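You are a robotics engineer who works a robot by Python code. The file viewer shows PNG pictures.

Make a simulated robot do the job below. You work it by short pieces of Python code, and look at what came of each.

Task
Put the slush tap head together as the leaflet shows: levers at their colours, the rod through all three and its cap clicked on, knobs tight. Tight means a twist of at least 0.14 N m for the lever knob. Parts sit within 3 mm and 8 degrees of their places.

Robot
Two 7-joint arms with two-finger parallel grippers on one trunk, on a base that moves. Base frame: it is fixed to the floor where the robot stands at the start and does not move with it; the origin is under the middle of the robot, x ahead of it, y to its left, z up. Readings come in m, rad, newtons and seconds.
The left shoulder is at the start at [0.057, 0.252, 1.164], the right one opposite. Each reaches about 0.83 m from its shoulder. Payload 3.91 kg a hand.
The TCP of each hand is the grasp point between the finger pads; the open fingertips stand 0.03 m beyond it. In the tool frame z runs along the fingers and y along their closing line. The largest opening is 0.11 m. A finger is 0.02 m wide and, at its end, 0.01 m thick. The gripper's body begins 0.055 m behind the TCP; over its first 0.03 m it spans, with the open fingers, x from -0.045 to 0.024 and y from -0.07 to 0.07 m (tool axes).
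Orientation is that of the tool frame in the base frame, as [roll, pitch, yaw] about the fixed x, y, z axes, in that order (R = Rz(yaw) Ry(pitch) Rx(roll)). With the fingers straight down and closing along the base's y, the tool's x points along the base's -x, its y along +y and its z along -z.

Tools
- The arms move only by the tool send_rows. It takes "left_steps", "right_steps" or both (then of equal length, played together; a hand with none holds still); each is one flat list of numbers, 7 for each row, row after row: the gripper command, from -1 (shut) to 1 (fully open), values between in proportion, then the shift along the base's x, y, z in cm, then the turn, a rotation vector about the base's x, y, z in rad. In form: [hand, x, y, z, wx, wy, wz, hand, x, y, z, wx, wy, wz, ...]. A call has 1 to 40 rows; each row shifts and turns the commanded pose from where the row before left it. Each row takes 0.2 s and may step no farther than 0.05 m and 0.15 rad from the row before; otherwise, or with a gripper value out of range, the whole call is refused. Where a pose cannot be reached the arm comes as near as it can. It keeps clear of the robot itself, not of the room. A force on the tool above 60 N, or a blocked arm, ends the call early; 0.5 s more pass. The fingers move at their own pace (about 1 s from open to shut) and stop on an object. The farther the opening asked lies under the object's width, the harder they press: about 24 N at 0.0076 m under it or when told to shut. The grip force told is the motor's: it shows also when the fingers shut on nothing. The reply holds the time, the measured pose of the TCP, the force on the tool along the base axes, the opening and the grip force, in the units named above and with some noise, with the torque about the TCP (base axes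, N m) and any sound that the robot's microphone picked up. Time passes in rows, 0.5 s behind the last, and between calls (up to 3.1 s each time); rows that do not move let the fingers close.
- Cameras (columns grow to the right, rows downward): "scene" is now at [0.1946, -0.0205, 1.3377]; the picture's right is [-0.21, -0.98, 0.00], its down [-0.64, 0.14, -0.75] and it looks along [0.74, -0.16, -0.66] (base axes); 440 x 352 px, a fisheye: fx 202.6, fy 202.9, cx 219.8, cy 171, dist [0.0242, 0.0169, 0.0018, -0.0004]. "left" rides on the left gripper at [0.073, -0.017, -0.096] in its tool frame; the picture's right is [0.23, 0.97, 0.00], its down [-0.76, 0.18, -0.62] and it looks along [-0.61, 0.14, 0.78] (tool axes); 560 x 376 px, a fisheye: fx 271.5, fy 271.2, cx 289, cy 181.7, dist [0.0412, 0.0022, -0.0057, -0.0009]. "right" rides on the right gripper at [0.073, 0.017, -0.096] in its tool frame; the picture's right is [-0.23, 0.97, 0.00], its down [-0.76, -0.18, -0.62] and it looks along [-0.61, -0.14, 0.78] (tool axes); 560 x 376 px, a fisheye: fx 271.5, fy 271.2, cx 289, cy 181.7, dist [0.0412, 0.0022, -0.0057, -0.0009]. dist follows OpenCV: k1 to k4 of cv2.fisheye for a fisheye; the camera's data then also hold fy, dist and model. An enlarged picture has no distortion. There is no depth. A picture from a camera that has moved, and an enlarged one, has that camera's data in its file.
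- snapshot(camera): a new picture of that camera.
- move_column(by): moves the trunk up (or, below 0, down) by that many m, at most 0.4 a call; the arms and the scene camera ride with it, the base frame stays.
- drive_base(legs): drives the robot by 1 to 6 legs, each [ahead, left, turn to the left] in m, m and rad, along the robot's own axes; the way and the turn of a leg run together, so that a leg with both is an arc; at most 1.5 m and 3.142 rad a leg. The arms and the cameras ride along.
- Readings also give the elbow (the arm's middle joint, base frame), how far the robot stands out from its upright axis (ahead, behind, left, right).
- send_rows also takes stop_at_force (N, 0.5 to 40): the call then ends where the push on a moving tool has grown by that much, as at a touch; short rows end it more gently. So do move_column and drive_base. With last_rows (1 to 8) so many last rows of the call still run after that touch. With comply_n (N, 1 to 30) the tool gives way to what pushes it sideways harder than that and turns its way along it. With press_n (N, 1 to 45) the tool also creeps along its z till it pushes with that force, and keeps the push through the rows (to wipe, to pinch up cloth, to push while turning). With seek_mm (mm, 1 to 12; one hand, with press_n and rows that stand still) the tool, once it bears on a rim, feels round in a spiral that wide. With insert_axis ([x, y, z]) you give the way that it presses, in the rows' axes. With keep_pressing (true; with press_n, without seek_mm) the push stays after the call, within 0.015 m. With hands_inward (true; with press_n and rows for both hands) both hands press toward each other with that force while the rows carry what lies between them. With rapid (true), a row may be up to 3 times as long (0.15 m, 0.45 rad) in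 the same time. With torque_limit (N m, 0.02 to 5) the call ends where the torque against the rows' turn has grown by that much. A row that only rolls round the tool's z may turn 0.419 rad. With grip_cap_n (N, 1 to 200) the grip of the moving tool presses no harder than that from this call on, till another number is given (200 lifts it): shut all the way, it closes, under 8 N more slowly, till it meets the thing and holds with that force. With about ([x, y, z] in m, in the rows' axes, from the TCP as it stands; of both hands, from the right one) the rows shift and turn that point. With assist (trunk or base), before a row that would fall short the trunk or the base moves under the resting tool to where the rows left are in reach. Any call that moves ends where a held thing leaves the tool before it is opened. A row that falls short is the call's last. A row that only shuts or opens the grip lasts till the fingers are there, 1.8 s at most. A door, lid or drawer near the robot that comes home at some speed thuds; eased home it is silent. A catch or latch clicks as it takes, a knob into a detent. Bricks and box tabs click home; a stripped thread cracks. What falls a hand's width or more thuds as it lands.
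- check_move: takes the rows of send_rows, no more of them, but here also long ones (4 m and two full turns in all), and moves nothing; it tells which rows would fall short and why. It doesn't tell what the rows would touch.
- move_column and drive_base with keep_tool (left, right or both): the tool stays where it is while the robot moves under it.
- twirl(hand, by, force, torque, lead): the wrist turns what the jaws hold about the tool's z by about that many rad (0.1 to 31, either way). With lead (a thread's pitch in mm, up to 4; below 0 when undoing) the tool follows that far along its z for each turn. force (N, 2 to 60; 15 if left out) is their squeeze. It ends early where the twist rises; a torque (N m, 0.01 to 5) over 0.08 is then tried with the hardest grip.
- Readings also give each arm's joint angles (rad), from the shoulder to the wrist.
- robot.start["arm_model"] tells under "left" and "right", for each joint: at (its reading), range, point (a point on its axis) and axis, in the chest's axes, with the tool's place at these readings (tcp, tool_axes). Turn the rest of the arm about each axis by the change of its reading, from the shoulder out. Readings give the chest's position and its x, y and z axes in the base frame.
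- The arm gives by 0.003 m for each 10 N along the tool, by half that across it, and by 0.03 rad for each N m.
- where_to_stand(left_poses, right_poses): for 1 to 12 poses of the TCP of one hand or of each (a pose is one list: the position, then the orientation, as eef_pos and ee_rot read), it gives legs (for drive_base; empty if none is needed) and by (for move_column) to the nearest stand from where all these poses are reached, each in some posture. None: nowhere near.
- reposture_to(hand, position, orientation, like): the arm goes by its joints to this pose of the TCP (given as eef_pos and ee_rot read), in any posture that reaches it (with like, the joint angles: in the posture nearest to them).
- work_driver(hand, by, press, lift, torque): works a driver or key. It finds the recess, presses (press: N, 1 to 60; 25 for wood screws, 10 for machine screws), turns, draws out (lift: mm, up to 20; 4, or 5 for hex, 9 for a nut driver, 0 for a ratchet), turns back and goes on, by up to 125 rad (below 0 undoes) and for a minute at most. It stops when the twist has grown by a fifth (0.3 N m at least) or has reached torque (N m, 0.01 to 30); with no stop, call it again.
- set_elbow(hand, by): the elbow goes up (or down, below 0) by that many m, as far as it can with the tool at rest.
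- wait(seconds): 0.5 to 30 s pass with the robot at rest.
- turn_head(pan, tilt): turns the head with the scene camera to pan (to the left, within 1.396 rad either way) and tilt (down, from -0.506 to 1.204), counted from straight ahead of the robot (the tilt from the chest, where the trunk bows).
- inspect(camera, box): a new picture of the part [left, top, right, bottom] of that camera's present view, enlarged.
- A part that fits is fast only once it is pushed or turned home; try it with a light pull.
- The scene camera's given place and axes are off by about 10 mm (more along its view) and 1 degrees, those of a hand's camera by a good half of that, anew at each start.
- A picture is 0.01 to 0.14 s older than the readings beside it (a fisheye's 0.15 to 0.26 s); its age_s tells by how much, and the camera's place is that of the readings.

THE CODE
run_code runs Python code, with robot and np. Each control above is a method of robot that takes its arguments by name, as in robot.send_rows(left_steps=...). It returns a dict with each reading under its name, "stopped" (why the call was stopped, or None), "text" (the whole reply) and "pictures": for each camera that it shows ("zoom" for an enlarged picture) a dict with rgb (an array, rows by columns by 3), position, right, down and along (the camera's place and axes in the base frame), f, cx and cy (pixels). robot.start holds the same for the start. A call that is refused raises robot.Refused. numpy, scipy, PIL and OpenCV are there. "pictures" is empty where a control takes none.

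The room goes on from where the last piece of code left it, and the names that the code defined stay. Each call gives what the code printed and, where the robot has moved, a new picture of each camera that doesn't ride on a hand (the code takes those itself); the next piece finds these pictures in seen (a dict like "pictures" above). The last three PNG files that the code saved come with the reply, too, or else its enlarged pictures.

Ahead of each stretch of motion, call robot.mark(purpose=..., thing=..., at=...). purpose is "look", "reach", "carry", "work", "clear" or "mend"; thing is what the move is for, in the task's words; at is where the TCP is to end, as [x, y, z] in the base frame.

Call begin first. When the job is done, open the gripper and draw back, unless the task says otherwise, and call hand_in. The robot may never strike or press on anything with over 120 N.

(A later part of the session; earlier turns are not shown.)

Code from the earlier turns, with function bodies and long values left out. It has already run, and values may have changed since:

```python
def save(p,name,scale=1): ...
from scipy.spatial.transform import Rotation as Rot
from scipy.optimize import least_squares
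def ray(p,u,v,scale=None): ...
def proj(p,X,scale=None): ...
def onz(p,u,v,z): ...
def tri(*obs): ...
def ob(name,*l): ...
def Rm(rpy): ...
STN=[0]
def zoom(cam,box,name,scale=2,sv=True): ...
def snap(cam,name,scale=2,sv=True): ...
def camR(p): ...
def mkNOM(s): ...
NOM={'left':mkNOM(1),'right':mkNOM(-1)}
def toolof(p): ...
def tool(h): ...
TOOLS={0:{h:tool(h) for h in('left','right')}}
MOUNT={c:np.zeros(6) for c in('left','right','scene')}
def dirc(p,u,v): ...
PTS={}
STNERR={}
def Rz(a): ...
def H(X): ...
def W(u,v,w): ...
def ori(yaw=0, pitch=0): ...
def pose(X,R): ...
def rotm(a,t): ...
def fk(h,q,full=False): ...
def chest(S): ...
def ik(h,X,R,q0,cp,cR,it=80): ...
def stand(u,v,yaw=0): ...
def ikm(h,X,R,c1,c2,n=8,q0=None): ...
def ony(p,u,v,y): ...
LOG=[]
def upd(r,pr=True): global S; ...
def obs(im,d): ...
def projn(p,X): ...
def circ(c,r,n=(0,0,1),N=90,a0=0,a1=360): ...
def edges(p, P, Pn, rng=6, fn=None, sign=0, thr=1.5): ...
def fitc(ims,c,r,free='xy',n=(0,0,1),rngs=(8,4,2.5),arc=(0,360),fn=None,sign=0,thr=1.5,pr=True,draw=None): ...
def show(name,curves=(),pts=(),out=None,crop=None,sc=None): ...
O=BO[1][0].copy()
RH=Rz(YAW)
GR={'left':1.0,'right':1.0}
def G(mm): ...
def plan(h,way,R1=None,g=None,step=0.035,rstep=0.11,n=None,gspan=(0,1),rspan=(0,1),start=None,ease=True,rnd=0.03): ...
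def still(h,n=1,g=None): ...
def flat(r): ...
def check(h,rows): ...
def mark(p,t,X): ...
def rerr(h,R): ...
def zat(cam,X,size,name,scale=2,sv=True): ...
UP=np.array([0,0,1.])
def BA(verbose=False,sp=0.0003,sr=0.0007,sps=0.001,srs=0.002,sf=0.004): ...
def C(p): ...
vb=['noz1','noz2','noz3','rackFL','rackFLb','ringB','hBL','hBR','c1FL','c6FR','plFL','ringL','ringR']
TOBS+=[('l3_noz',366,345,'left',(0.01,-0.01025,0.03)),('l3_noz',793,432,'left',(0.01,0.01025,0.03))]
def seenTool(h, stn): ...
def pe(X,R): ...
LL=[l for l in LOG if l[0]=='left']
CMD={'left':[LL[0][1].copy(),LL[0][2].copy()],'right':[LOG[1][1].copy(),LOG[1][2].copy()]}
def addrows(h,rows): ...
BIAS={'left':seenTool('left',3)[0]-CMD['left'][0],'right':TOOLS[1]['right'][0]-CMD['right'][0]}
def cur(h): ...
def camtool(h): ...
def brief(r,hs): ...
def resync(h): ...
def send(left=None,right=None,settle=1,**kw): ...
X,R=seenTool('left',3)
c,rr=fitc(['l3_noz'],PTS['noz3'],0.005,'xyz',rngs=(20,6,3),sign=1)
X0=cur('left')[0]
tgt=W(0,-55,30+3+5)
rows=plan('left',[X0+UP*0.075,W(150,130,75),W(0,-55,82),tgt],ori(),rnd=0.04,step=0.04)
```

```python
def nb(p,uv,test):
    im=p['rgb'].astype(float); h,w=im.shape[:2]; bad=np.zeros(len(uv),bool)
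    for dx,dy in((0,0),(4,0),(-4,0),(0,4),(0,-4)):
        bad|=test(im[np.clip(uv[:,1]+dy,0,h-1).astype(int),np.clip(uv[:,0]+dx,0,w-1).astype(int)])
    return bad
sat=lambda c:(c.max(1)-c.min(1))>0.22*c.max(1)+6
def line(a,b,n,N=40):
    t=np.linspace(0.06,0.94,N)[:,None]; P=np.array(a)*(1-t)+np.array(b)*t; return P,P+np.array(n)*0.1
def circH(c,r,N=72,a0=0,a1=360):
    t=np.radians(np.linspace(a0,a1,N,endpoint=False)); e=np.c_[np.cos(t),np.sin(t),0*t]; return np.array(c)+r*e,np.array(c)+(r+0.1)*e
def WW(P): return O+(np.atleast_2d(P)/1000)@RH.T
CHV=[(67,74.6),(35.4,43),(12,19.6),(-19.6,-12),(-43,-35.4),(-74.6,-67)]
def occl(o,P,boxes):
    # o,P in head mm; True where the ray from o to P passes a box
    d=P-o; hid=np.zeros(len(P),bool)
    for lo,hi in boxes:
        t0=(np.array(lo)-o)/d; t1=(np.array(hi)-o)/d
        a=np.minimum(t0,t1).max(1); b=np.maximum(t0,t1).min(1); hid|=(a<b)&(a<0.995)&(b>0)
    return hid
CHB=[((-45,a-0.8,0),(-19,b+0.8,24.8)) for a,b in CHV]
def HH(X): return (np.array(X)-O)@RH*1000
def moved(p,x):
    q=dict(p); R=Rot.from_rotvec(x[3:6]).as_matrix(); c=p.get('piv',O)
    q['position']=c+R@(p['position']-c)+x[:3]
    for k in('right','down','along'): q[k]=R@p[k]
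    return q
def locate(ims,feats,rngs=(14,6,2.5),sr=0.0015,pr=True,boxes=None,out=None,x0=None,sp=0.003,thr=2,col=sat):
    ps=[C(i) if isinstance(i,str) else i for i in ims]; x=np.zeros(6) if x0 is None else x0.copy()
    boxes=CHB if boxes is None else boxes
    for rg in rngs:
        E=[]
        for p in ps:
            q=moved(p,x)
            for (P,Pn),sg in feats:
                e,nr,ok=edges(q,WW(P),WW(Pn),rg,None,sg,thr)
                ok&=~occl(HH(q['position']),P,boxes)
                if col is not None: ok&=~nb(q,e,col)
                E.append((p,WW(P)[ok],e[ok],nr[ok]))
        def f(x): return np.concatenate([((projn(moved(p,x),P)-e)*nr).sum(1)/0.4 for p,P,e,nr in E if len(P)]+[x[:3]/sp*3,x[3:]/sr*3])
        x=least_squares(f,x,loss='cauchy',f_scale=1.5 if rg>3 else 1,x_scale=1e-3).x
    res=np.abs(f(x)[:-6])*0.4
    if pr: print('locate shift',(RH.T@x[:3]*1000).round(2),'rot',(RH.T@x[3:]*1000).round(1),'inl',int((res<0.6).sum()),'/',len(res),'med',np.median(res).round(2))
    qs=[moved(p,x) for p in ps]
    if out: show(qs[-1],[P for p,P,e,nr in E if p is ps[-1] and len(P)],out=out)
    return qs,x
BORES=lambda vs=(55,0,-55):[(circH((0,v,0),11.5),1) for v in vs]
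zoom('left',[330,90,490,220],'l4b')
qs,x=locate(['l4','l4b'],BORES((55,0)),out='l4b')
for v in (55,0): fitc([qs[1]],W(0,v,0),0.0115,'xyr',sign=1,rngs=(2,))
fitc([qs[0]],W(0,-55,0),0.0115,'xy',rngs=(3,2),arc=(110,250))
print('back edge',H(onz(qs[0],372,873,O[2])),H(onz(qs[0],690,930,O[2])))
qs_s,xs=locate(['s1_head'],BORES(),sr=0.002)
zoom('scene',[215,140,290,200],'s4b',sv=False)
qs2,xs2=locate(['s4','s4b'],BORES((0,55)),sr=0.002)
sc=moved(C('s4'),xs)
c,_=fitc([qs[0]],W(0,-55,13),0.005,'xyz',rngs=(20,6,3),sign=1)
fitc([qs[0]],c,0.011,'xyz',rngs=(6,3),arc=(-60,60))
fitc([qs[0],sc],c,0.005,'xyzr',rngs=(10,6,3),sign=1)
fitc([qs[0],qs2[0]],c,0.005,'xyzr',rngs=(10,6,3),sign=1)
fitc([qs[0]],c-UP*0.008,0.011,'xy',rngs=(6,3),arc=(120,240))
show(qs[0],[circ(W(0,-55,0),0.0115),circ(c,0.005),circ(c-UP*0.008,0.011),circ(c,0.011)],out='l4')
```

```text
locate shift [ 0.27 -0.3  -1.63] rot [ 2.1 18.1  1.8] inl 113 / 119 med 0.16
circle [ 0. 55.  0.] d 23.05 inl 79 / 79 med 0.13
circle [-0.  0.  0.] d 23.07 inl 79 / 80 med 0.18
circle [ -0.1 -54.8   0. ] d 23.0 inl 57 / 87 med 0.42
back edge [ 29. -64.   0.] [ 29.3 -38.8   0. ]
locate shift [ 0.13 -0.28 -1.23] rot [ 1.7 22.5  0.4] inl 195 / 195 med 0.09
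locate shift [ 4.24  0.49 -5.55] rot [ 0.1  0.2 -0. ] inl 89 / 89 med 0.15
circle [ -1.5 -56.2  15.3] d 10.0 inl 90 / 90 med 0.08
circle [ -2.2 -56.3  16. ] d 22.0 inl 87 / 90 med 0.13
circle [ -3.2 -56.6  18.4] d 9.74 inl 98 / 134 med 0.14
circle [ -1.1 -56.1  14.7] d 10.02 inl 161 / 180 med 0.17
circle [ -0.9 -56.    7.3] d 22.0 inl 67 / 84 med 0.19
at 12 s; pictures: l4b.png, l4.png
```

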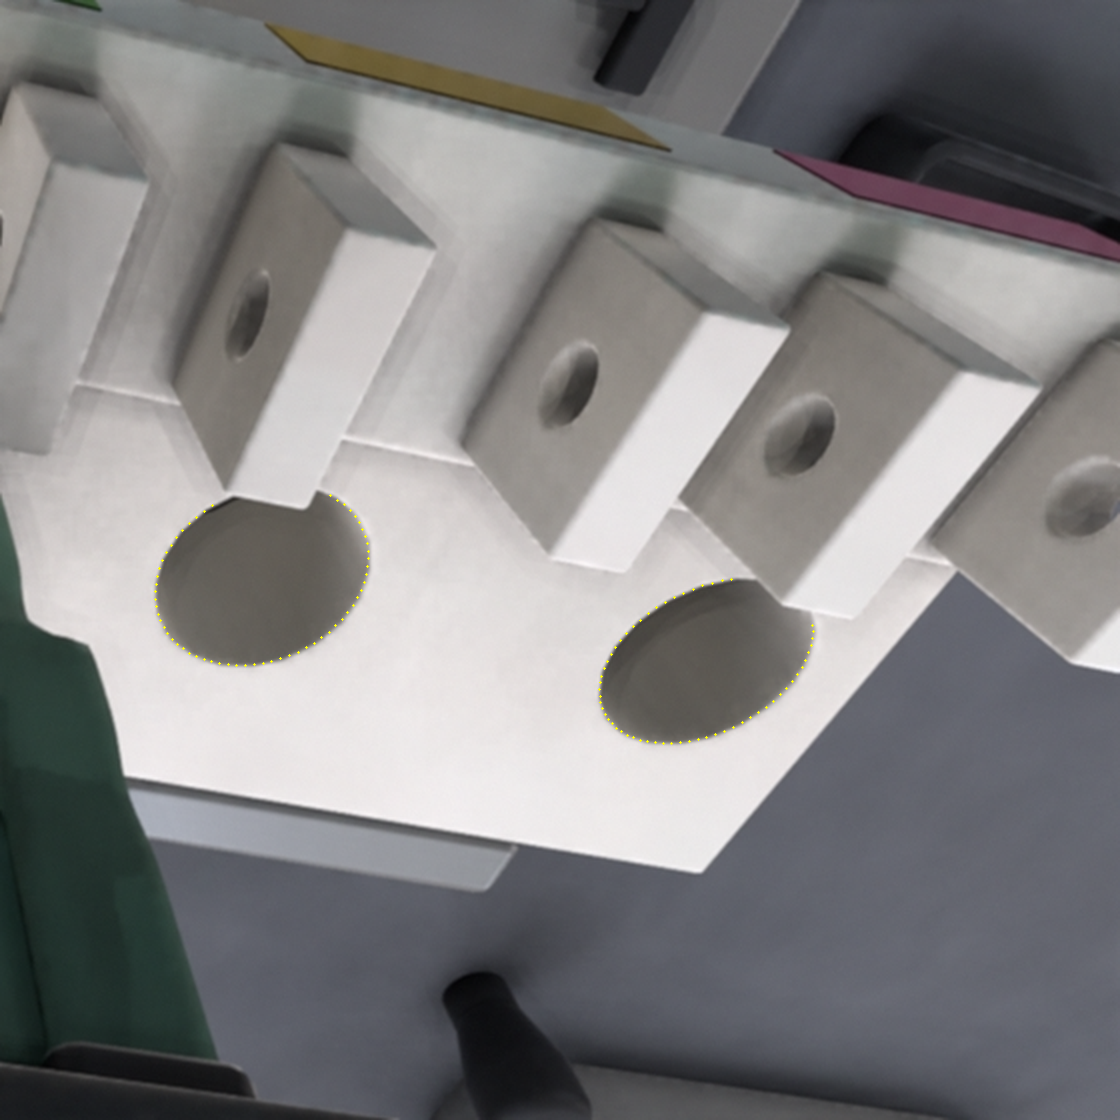

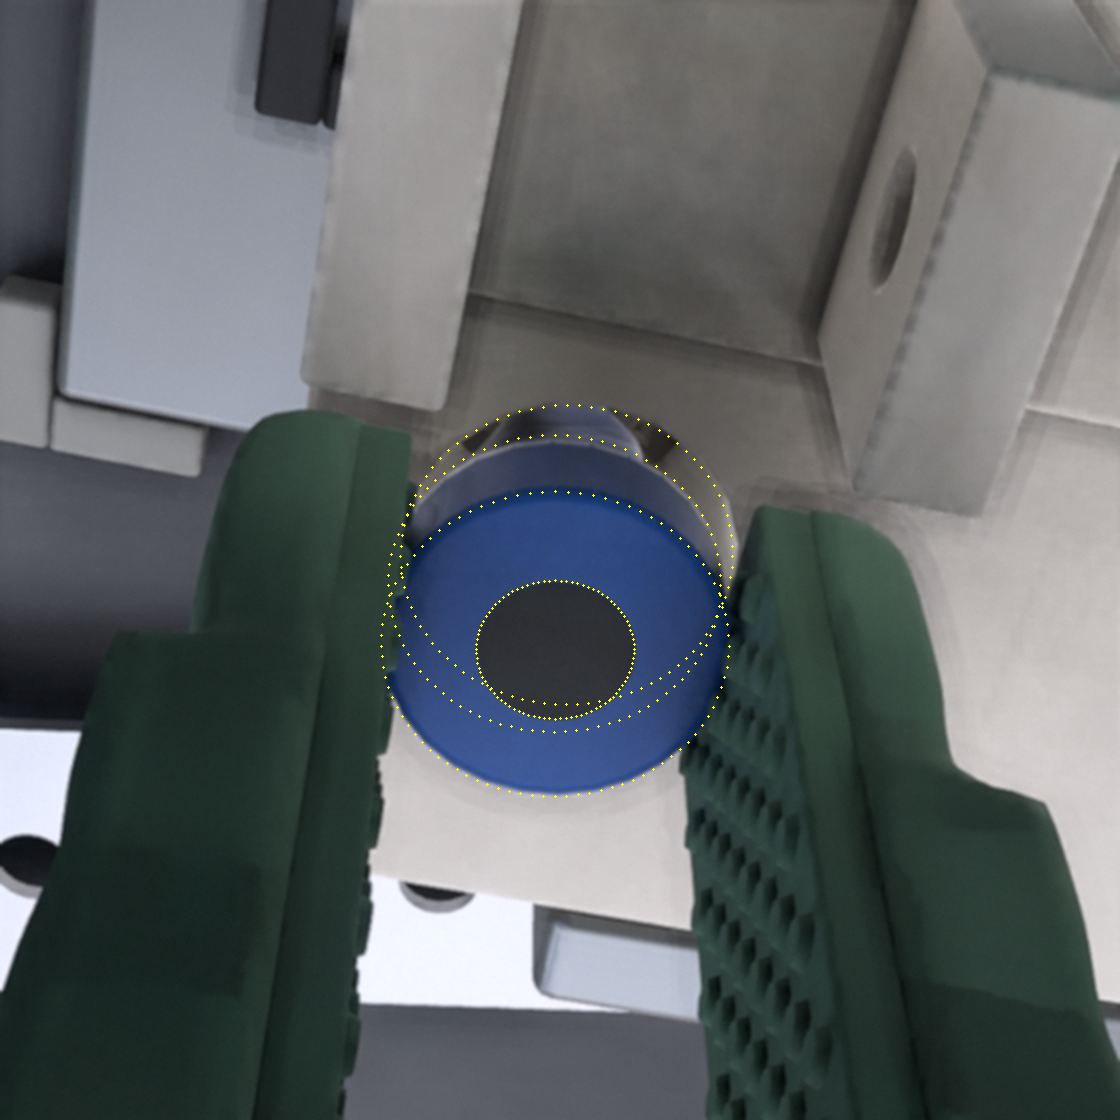

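```python
def locate(ims,feats,rngs=(14,6,2.5),sr=0.0015,pr=True,boxes=None,out=None,x0=None,sp=0.004,thr=2,col=sat):
    ps=[C(i) if isinstance(i,str) else i for i in ims]; x=np.zeros(6) if x0 is None else x0.copy()
    boxes=CHB if boxes is None else boxes
    for rg in rngs:
        E=[]
        for p in ps:
            q=moved(p,x)
            for fi,((P,Pn),sg) in enumerate(feats):
                e,nr,ok=edges(q,WW(P),WW(Pn),rg,None,sg,thr)
                ok&=~occl(HH(q['position']),P,boxes)
                if col is not None: ok&=~nb(q,e,col)
                if ok.sum()>2: E.append((p,WW(P)[ok],e[ok],nr[ok],fi))
        def raw(x): return [((projn(moved(p,x),P)-e)*nr).sum(1) for p,P,e,nr,fi in E]
        c=max(rg/4,0.5)
        def f(x):
            r=np.concatenate(raw(x)); return np.r_[np.sign(r)*c*np.sqrt(np.log1p((r/c)**2))/1.2,x[:3]/sp,x[3:]/sr]
        x=least_squares(f,x,x_scale=1e-3).x
    res=np.abs(np.concatenate(raw(x)))
    if pr: print('locate shift',(RH.T@x[:3]*1000).round(2),'rot',(RH.T@x[3:]*1000).round(1),'inl',int((res<0.6).sum()),'/',len(res),'med',np.median(res).round(2))
    if pr==2: print([(E[i][4],len(r),float(np.median(r).round(2))) for i,r in enumerate(raw(x))])
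    qs=[moved(p,x) for p in ps]
    if out: show(qs[-1],[e[1] for e in E if e[0] is ps[-1]],out=out)
    return qs,x
qs,x=locate(['l4','l4b'],BORES((55,0)),pr=2)
q=qs[1]
print('hBL',HH(onz(q,701,872,O[2])),'back',HH(onz(q,130,777,O[2])),'left',HH(onz(q,955,575,O[2])),'seam',HH(onz(q,345,439,O[2])),HH(onz(q,80,386,O[2])))
for z in (23.5,24,):
    for n,uv in dict(c4FR=(349,228),c4FL=(437,246),c4BR=(226,491),c4BL=(306,509),c3FR=(708,310),c3FL=(790,328),c3BR=(552,558),c3BL=(625,572),c2FR=(962,368),c2FL=(1042,383),c2BR=(784,603),c2BL=(851,618)).items():
        print(n,HH(onz(q,*uv,O[2]+z/1000)).round(1),end=' ')
    print()
def onv(p,u,v_,vv):
    o,d=ray(p,u,v_); oh=HH(o); dh=RH.T@d; return oh+dh*(vv-oh[1])/dh[1]
print('holes',onv(q,248,315,-19.5),onv(q,569,385,12),onv(q,800,436,35.5),onv(qs[0],893,220,-43))
print('base',onv(q,283,143,-19.5),onv(q,172,382,-19.5),onv(q,598,217,12),onv(q,464,445,12))
qs2,xs2=locate(['s4','s4b'],BORES((0,55)),sr=0.002)
c,_=fitc([qs[0]],W(0,-55,13),0.005,'xyz',rngs=(20,6,3),sign=1)
fitc([qs[0],qs2[0]],c,0.005,'xyzr',rngs=(10,6,3),sign=1)
fitc([qs[0]],W(0,-55,0),0.0115,'xy',rngs=(3,2),arc=(110,250))
```

```text
locate shift [ 0.1  -0.41 -1.44] rot [0.3 0.4 0.3] inl 99 / 116 med 0.25
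[(0, 57, -0.18), (1, 59, -0.3)]
hBL [29.5531 74.4939  0.    ] back [29.7658 -3.8837  0.    ] left [-16.6646  74.7249   0.    ] seam [-17.7267   1.3677   0.    ] [-17.5275 -27.2789   0.    ]
c4FR [-43.8 -19.   23.5] c4FL [-44.  -11.6  23.5] c4BR [-20.4 -19.1  23.5] c4BL [-20.2 -11.5  23.5] c3FR [-43.8  12.2  23.5] c3FL [-43.9  19.6  23.5] c3BR [-20.2  12.4  23.5] c3BL [-20.3  19.7  23.5] c2FR [-43.8  35.7  23.5] c2FL [-44.1  43.2  23.5] c2BR [-20.4  36.1  23.5] c2BL [-20.2  43.2  23.5] 
c4FR [-43.9 -19.2  24. ] c4FL [-44.1 -11.9  24. ] c4BR [-20.7 -19.3  24. ] c4BL [-20.5 -11.8  24. ] c3FR [-44.   11.8  24. ] c3FL [-44.   19.2  24. ] c3BR [-20.5  12.   24. ] c3BL [-20.5  19.3  24. ] c2FR [-44.   35.3  24. ] c2FL [-44.2  42.7  24. ] c2BR [-20.6  35.6  24. ] c2BL [-20.4  42.7  24. ] 
holes [-32.3573 -19.5     13.4299] [-32.1677  12.      12.855 ] [-32.254   35.5     13.2929] [-32.03   -43.      12.5216]
base [-44.774  -19.5      5.4326] [-20.9487 -19.5      2.7837] [-44.4018  12.       3.4873] [-20.7425  12.       2.7273]
locate shift [ 3.61  0.57 -4.73] rot [ 0.1  0.4 -0. ] inl 89 / 89 med 0.16
circle [ -2.3 -56.3  16.1] d 10.0 inl 90 / 90 med 0.06
circle [ -1.9 -56.2  15.3] d 10.07 inl 116 / 180 med 0.19
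circle [ -0.4 -54.9   0. ] d 23.0 inl 62 / 87 med 0.43
at 12 s; pictures: none, as the robot has not moved
```

```python
def rel(h,d,n=None,g=None,R1=None,**kw): return plan(h,[cur(h)[0]+RH@np.array(d,float)/1000],R1,g,n=n,**kw)
mark('carry','blue nozzle',W(0,-55,31))
r=send(left=rel('left',(1.8,1.25,-6.3),n=2),settle=2)
zat('left',W(0,-55,5),130,'l4');zoom('left',[330,90,490,220],'l4b',sv=False)
qs,x=locate(['l4','l4b'],BORES((55,0)))
c,_=fitc([qs[0]],W(0,-55,9),0.005,'xyz',rngs=(20,6,3),sign=1)
show(qs[0],[circ(W(0,-55,0),0.0115),circ(c,0.005)],out='l4')
zat('scene',W(0,-55,5),50,'s4')
```

```text
left aim [  1.8 -53.7  31.7] cam [ -0.  -54.3  34.4] read [ -0.4 -54.7  33.1] rot err [-5.1  3.8 -4.7] 
  F [-0.4 -0.4 -0.4] M [0.02 0.04 0.01] w 0.0205 gf 24.1 q [2.321, 0.03, -1.684, 1.62, -1.241, 1.454, -1.597]
t 13.1 stopped None ['left_mean force: [-0.01, 0.22, -0.05]', 'right_mean force: [-0.01, 0.48, -0.06]', "left joints allow a turn about the tool's z of: [1.396, -3.491]"] chest [0.2562, -0.2127, 1.1711]
locate shift [ 0.34 -0.46 -2.82] rot [ 0.6  0.5 -0. ] inl 95 / 117 med 0.31
circle [ -0.5 -55.    9.1] d 10.0 inl 90 / 90 med 0.04
at 13 s; pictures: scene, l4.png, s4.png
```

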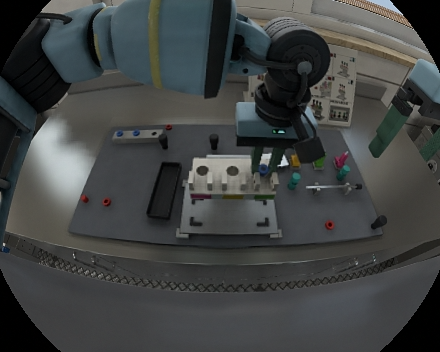

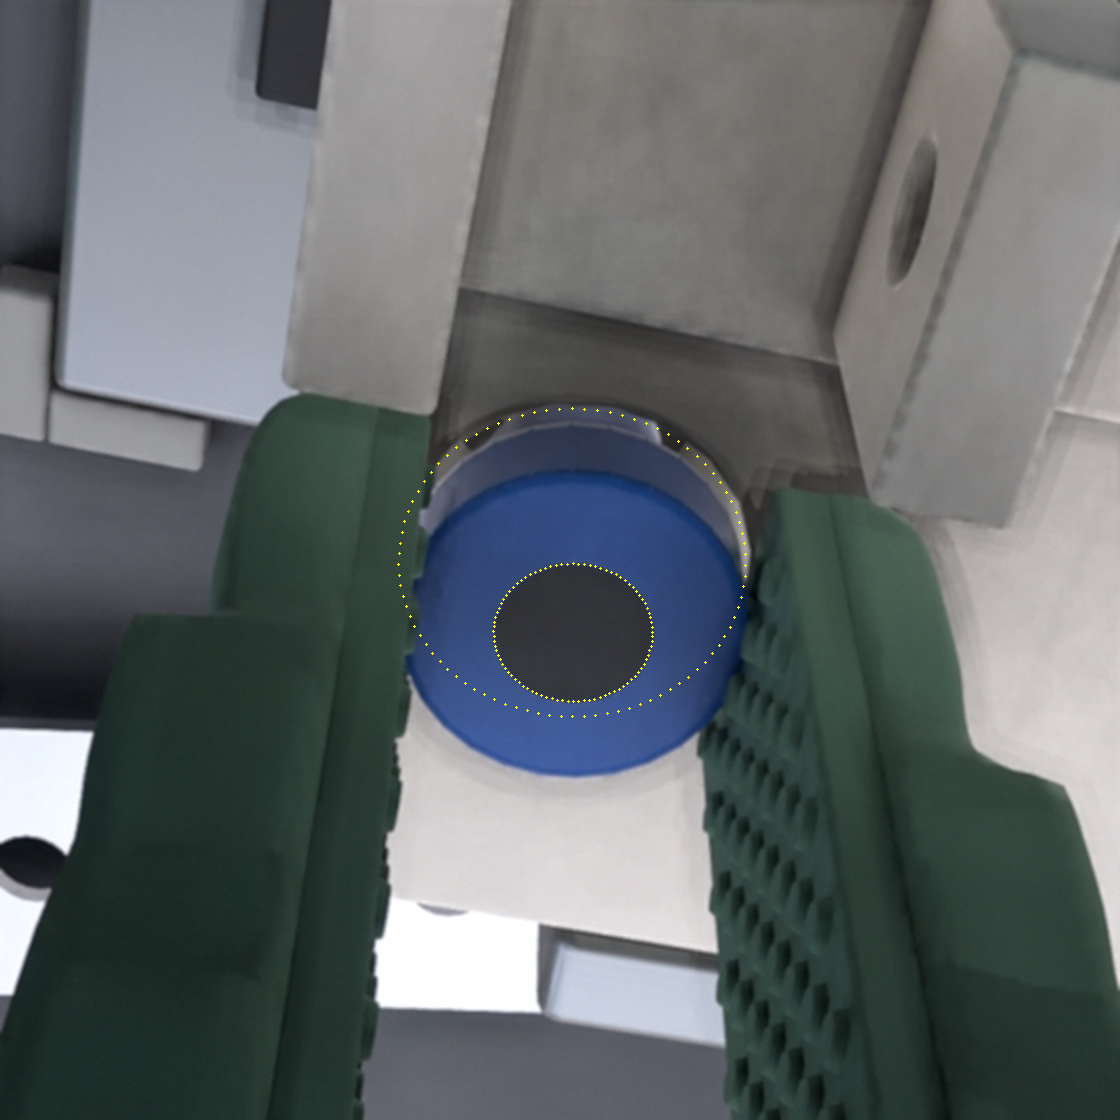

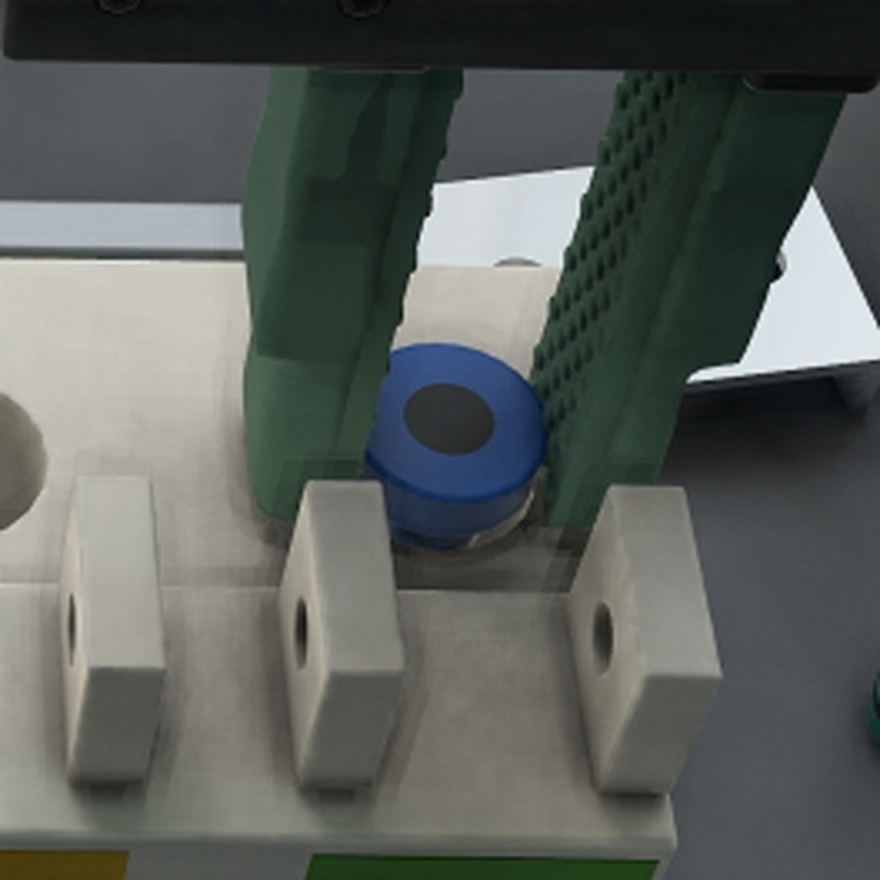

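```python
r=send(left=rel('left',(0,0,-2.6),n=3),settle=2,stop_at_force=2.5)
zat('left',W(0,-55,5),130,'l4');zoom('left',[330,90,490,220],'l4b',sv=False)
qs,x=locate(['l4','l4b'],BORES((55,0)))
c,_=fitc([qs[0]],W(0,-55,7),0.005,'xyz',rngs=(20,6,3),sign=1)
```

```text
left aim [  1.8 -53.7  29.1] cam [  0.2 -54.1  31.6] read [ -0.2 -54.1  33.1] rot err [-3.1  2.  -3.2] 
  F [0.7 0.1 0.2] M [ 0.04 -0.   -0.01] w 0.0205 gf 23.9 q [2.318, 0.03, -1.686, 1.621, -1.244, 1.452, -1.597]
t 14.6 stopped stopped in row 5 (left hand): the force on the tool changed by as much as was asked; the commanded pose now lies on the row's line, as far along as the tool got ['left_mean force: [0.07, -0.34, 2.96]', 'right_mean force: [-0.1, 0.62, 0.51]', "left joints allow a turn about the tool's z of: [1.396, -3.665]", "stopped in row 5 (left hand): the force on the tool changed by as much as was asked; the commanded pose now lies on the row's line, as far along as the tool got"] chest [0.2561, -0.2126, 1.1711]
locate shift [ 0.51 -0.42 -1.78] rot [ 0.8  0.5 -0.4] inl 97 / 115 med 0.31
circle [ -0.2 -54.7   7.4] d 10.0 inl 90 / 90 med 0.06
at 15 s; pictures: scene, l4.png
```

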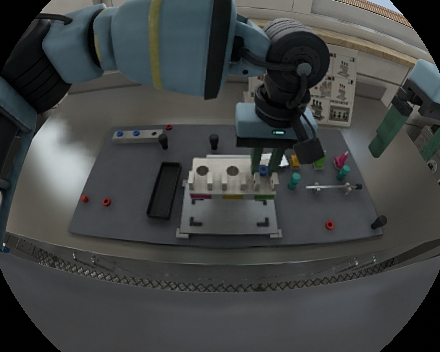

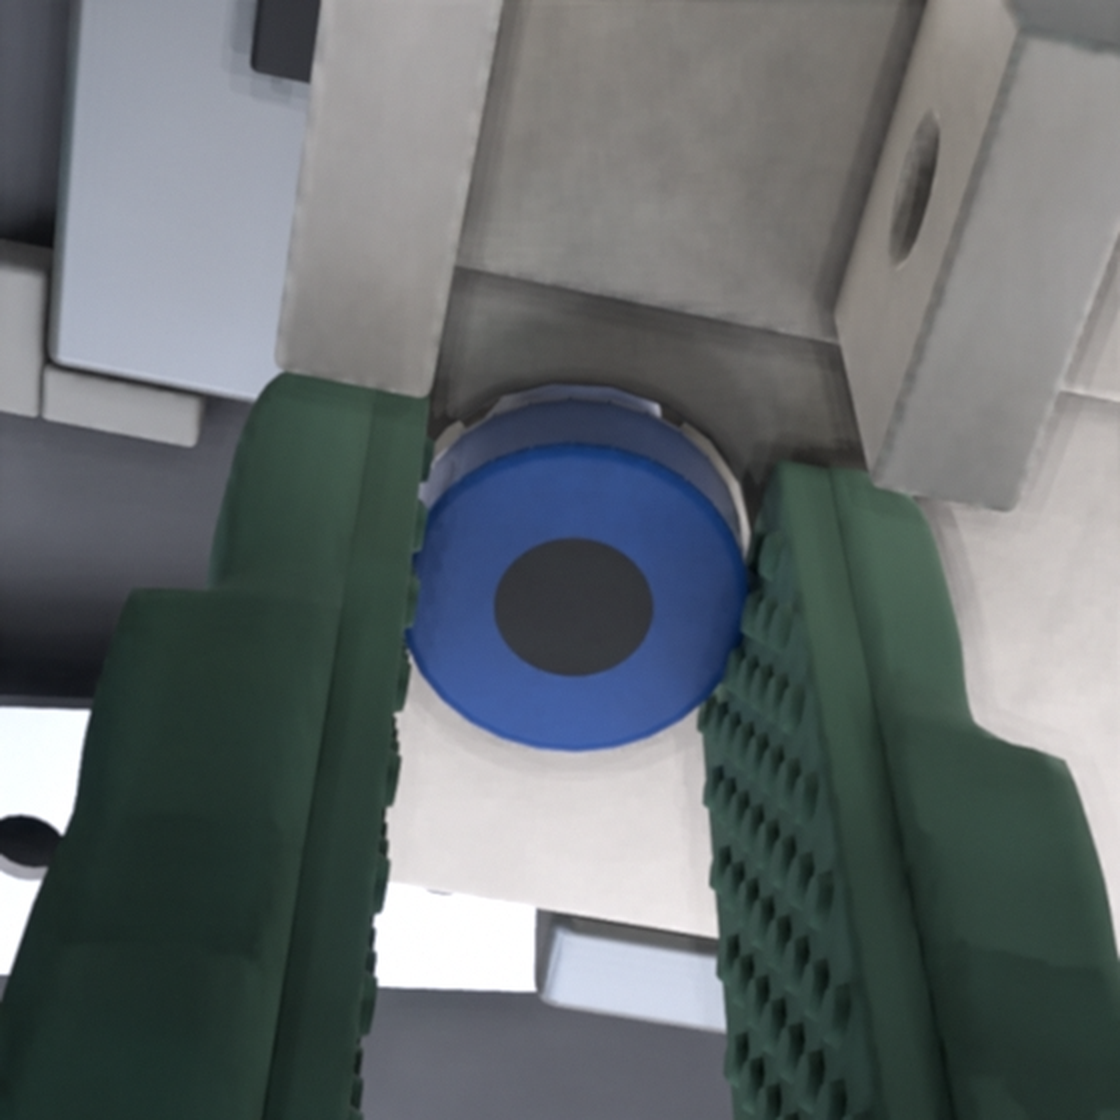

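```python
zat('left',W(-5,-55,0),70,'l4c'); q=moved(C('l4c'),x)
a,_=fitc([q],W(-0.4,-54.9,0),0.0115,'xy',rngs=(4,3),arc=(105,235))
b,_=fitc([q],W(0.4,-54.8,0.1),0.0109,'xy',rngs=(4,3),arc=(105,235))
fitc([q],W(0,-54.8,6.7),0.0109,'xyr',rngs=(5,3),arc=(-60,60))
show(q,[circ(a,0.0115),circ(b,0.0109)],out='l4c')
```

```text
circle [ -0.3 -54.8   0. ] d 23.0 inl 54 / 79 med 0.45
circle [  0.  -54.7   0.1] d 21.8 inl 51 / 64 med 0.25
circle [  0.1 -54.7   6.7] d 22.0 inl 88 / 89 med 0.22
at 15 s; pictures: l4c.png
```

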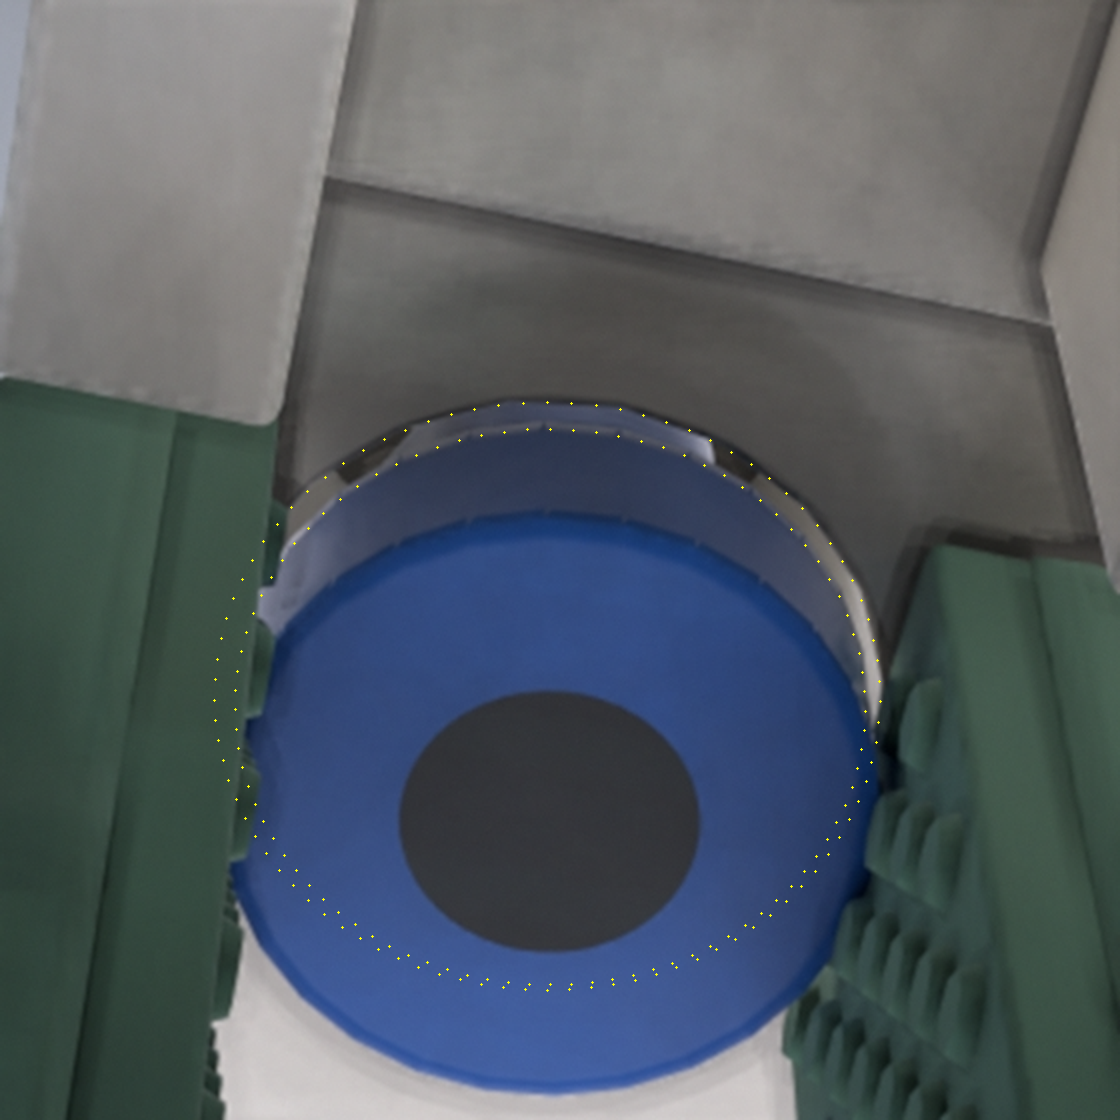

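```python
mark('clear','blue nozzle',W(0,-55,32))
r=send(left=np.vstack([rel('left',(-0.3,0,0.1),n=1),still('left',1,G(32))]),settle=1)
zat('left',W(0,-55,0),110,'l4')
zat('scene',W(0,-55,0),50,'s4')
```

```text
left aim [ -0.1 -54.1  31.7] cam [  0.2 -54.1  31.6] read [ -0.2 -54.1  33.1] rot err [0.1 0.  0. ] 
  F [ 0.   0.1 -0.4] M [0.   0.02 0.01] w 0.0314 gf 0.0 q [2.318, 0.03, -1.686, 1.621, -1.244, 1.452, -1.597]
t 15.4 stopped None ['left_mean force: [-0.13, -0.34, 0.27]', 'right_mean force: [-0.2, -0.18, -0.17]', "left joints allow a turn about the tool's z of: [1.396, -3.665]"] chest [0.2562, -0.2127, 1.1711]
at 15 s; pictures: scene, l4.png, s4.png
```

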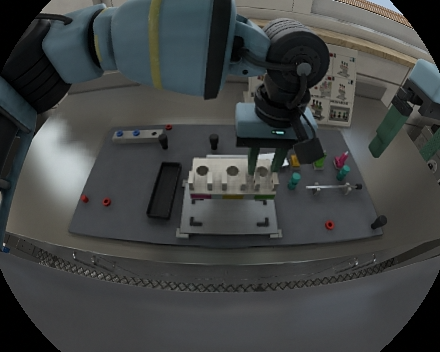

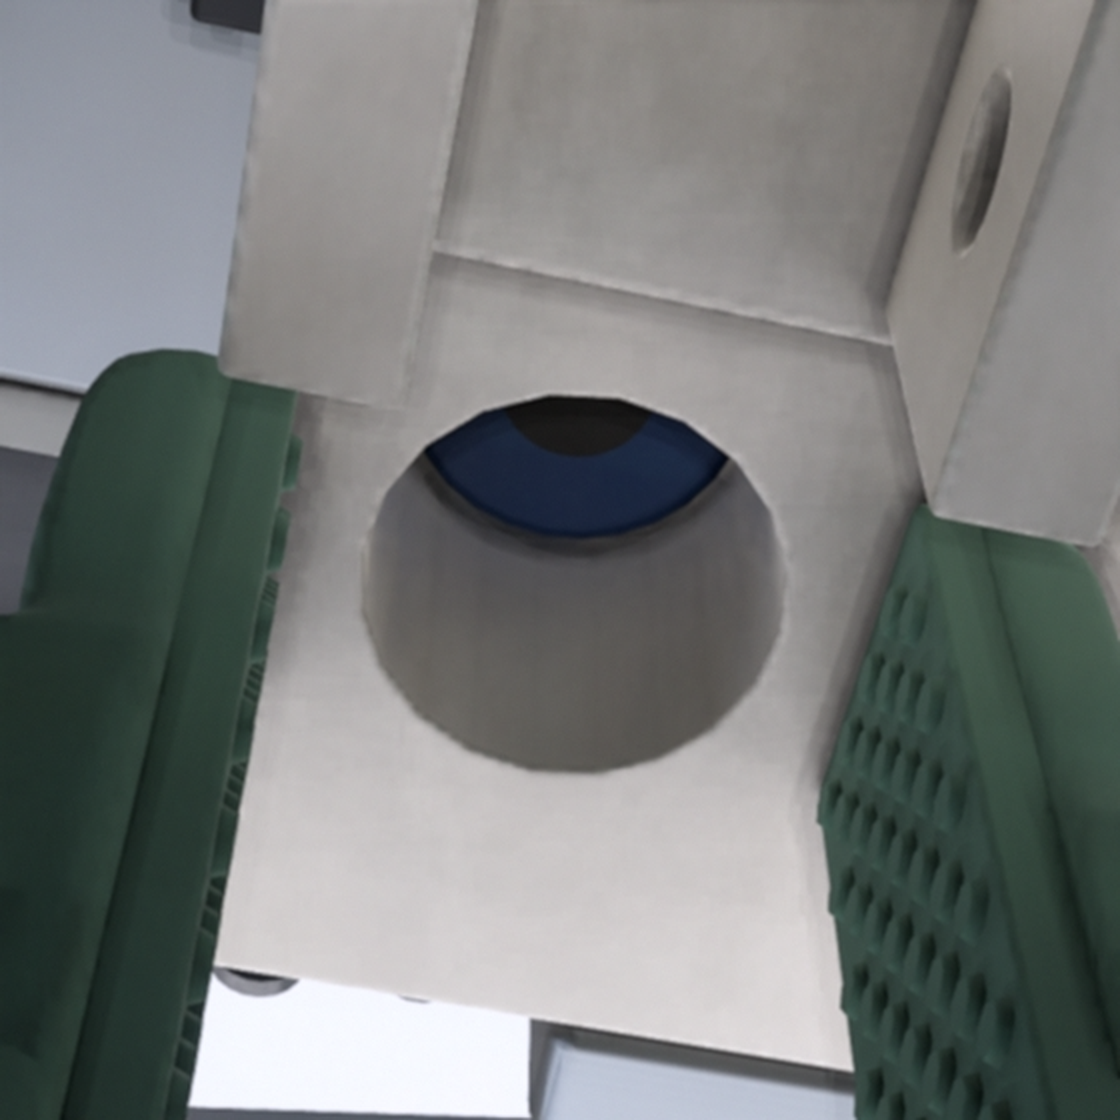

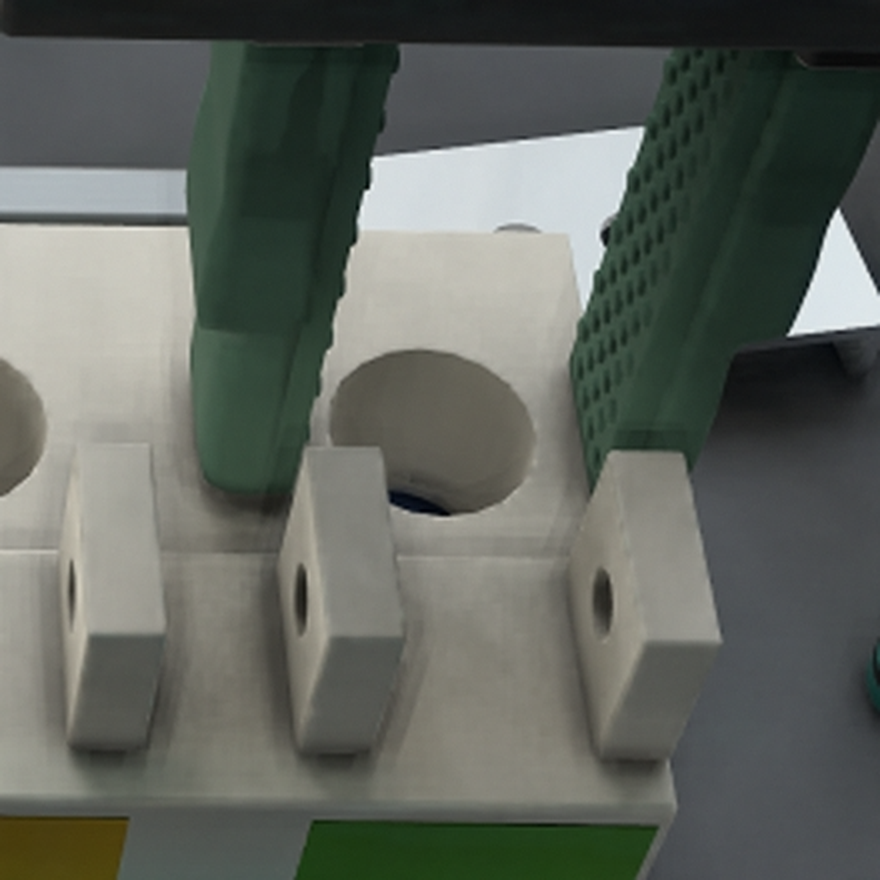

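```python
zoom('left',[330,90,490,220],'l4b',sv=False)
qs,x=locate(['l4','l4b'],BORES(),pr=2)
def toolfrom(q):
    # tool pose from a corrected camera pose
    h=q['cam']; m=MOUNT[h]; R2=camR(q)@Rot.from_rotvec(m[3:]).as_matrix().T; P=q['position']-R2@m[:3]
    t,Rc=NOM[h]; R=R2@Rc.T; return P-R@t,R
X,R=toolfrom(qs[0]); print('tool seen',pe(X,R))
fitc([qs[0]],W(0,-55,-30),0.011,'z',rngs=(20,6,3),arc=(-35,45),fn=lambda im:im[...,0]-im[...,2],sign=1)
q1,_=locate(['l1_head'],BORES((55,0)))
for z in (-34,-37,-40): fitc(q1,W(0,55,z),0.0115,'z',rngs=(5,3),arc=(200,330),sign=1)
print('rot: cmd at first',(Rot.from_matrix(camtool('left')[1]@ori().T).as_rotvec()*1000).round(1))
```

```text
locate shift [ 0.34 -0.56 -1.73] rot [ 1.6  0.5 -1.7] inl 106 / 168 med 0.3
[(2, 53, -0.64), (0, 57, -0.16), (1, 58, -0.14)]
tool seen [  0.5 -54.7  29.8] [-1.4  2.5 -4.8]
circle [ -0.  -55.  -27.3] d 22.0 inl 41 / 90 med 0.97
locate shift [ 0.08  0.01 -1.23] rot [-0.2  0.1 -0.4] inl 132 / 143 med 0.22
circle [  0.  55. -33.] d 23.0 inl 90 / 90 med 0.16
circle [  0.  55. -33.] d 23.0 inl 90 / 90 med 0.17
circle [  0.  55. -33.] d 23.0 inl 90 / 90 med 0.17
rot: cmd at first [-3.2  1.7 -3.2]
at 15 s; pictures: 121_zoom.png
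```

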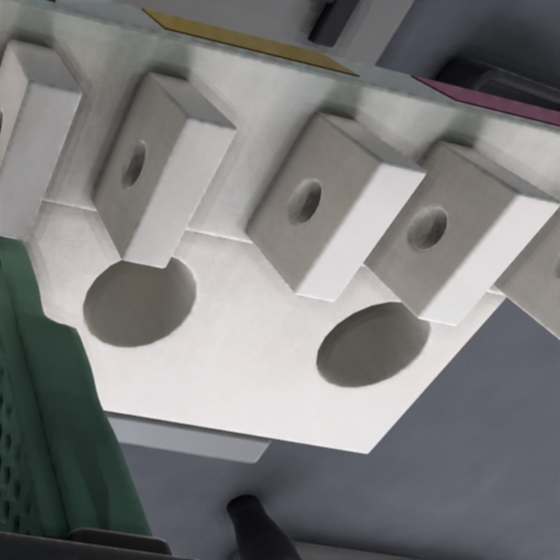

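```python
def setcur(h,X): BIAS[h]=np.array(X)-CMD[h][0]
setcur('left',X)
tgt=W(230.3-1.3,289.8-1.0,-109.3+30-4.4)
mark('reach','blue nozzle',tgt)
rows=plan('left',[W(0,-55,62),W(190,250,40),tgt+UP*0.06,tgt],ori(),G(38),rnd=0.04,step=0.04)
r=send(left=rows,settle=2)
zat('left',PTS['noz2'],110,'l5')
c,_=fitc(['l5'],PTS['noz2'],0.005,'xyz',rngs=(25,6,3),sign=1)
X,R=toolfrom(C('l5')); print('in tool',R.T@(c-X)*1000)
```

```text
left aim [229.  288.8 -83.7] cam [227.8 287.9 -82. ] read [227.8 289.  -82.2] rot err [-5.   4.7 -5.2] 
  F [0.4 0.6 0.1] M [-0.02 -0.02  0.03] w 0.0377 gf 0.0 q [2.042, 0.529, -1.81, 1.072, -1.422, 1.408, -2.627]
t 18.9 stopped None ['left_mean force: [-0.12, -0.23, -0.11]', 'right_mean force: [0.28, 0.12, 0.04]', "left joints allow a turn about the tool's z of: [0.349, -5.76]"] chest [0.256, -0.212, 1.1724]
circle [ 230.   290.  -108.5] d 10.0 inl 90 / 90 med 0.04
in tool [-2.2608  2.2834 26.5545]
at 19 s; pictures: scene, l5.png
```

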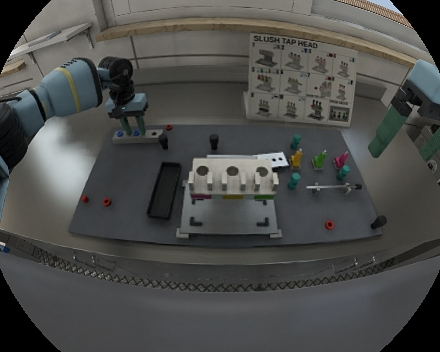

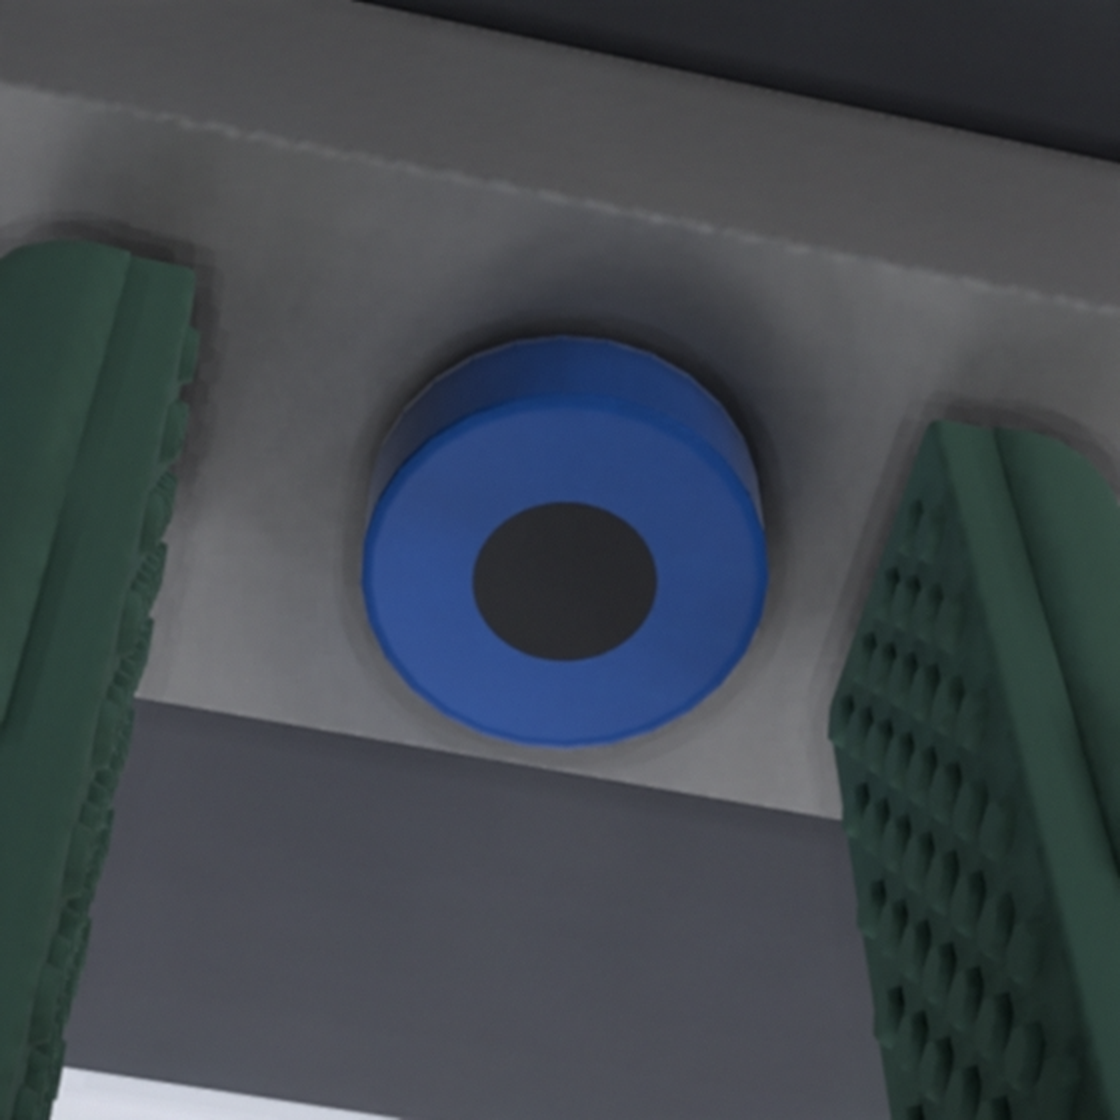

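```python
r=send(left=np.vstack([rel('left',(2.0,2.2,-0.9),n=1),still('left',1,-1)]),settle=0)
def intool(h,name,c0,r0,size=110,free='xyz',**kw):
    zat(h,c0,size,name,sv=False); q=C(name); c,_=fitc([q],c0,r0,free,**kw)
    X,R=toolfrom(q); t=R.T@(c-X)*1000; print('in tool',t.round(2)); return t
t=intool('left','l5',PTS['noz2'],0.005,rngs=(25,6,3),sign=1)
assert r['left_grip_width']>0.018 and 24<t[2]<27.5
X0=cur('left')[0]
tgt=W(t[0]+1.5,-t[1]+1.2,t[2]+7.3+3.0)
mark('carry','blue nozzle',tgt)
r=send(left=plan('left',[X0+UP*0.075,W(150,170,72),W(0,0,80),tgt],None,rnd=0.04,step=0.04),settle=2)
def seehead(h,vs,name='k'):
    ims=[]
    for v in vs:
        zat(h,W(0,v,0),120,f'{name}{v}',sv=False); ims.append(f'{name}{v}')
    return locate(ims,BORES(vs))
qs,x=seehead('left',(55,-55))
zat('left',W(0,0,5),110,'l6'); q=moved(C('l6'),x)
c,_=fitc([q],W(0,0,10.5),0.005,'xyz',rngs=(25,6,3),sign=1); X,R=toolfrom(q); print('tool',pe(X,R),'in tool',R.T@(c-X)*1000)
show(q,[circ(W(0,0,0),0.0115),circ(c,0.005)],out='l6')
```

```text
left aim [231.  291.  -84.6] cam [230.4 291.4 -81.8] read [229.7 290.2 -81.7] rot err [-3.1  2.4 -5.7] 
  F [-1.1  0.3  0.9] M [ 0.01  0.02 -0.01] w 0.0204 gf 23.7 q [2.04, 0.525, -1.81, 1.058, -1.422, 1.41, -2.637]
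t 19.6 stopped None ["left joints allow a turn about the tool's z of: [0.349, -5.76]"] chest [0.2559, -0.212, 1.1724]
circle [ 230.4  291.3 -108. ] d 10.0 inl 90 / 90 med 0.04
in tool [-0.03 -0.05 26.21]
left aim [ 1.5  1.2 36.5] cam [ 0.3  0.7 38.1] read [ 0.5  0.5 38.3] rot err [-2.2  1.6 -6.3] 
  F [ 0.4 -0.7 -0.1] M [-0.01  0.03  0.04] w 0.0204 gf 24.2 q [2.334, 0.195, -1.682, 1.777, -1.248, 1.461, -1.607]
t 23.2 stopped None ['left_mean force: [0.34, 0.05, -0.6]', 'right_mean force: [0.04, -0.2, -0.3]', "left joints allow a turn about the tool's z of: [1.396, -4.189]"] chest [0.2574, -0.2119, 1.1706]
locate shift [ 0.26  0.21 -1.89] rot [-0.2  0.3  0.5] inl 64 / 116 med 0.53
circle [ 0.6  0.8 10.1] d 10.0 inl 90 / 90 med 0.05
tool [ 0.6  0.9 36.2] [-2.4  1.8 -5.9] in tool [-0.0269 -0.0115 26.1481]
at 23 s; pictures: scene, l6.png
```

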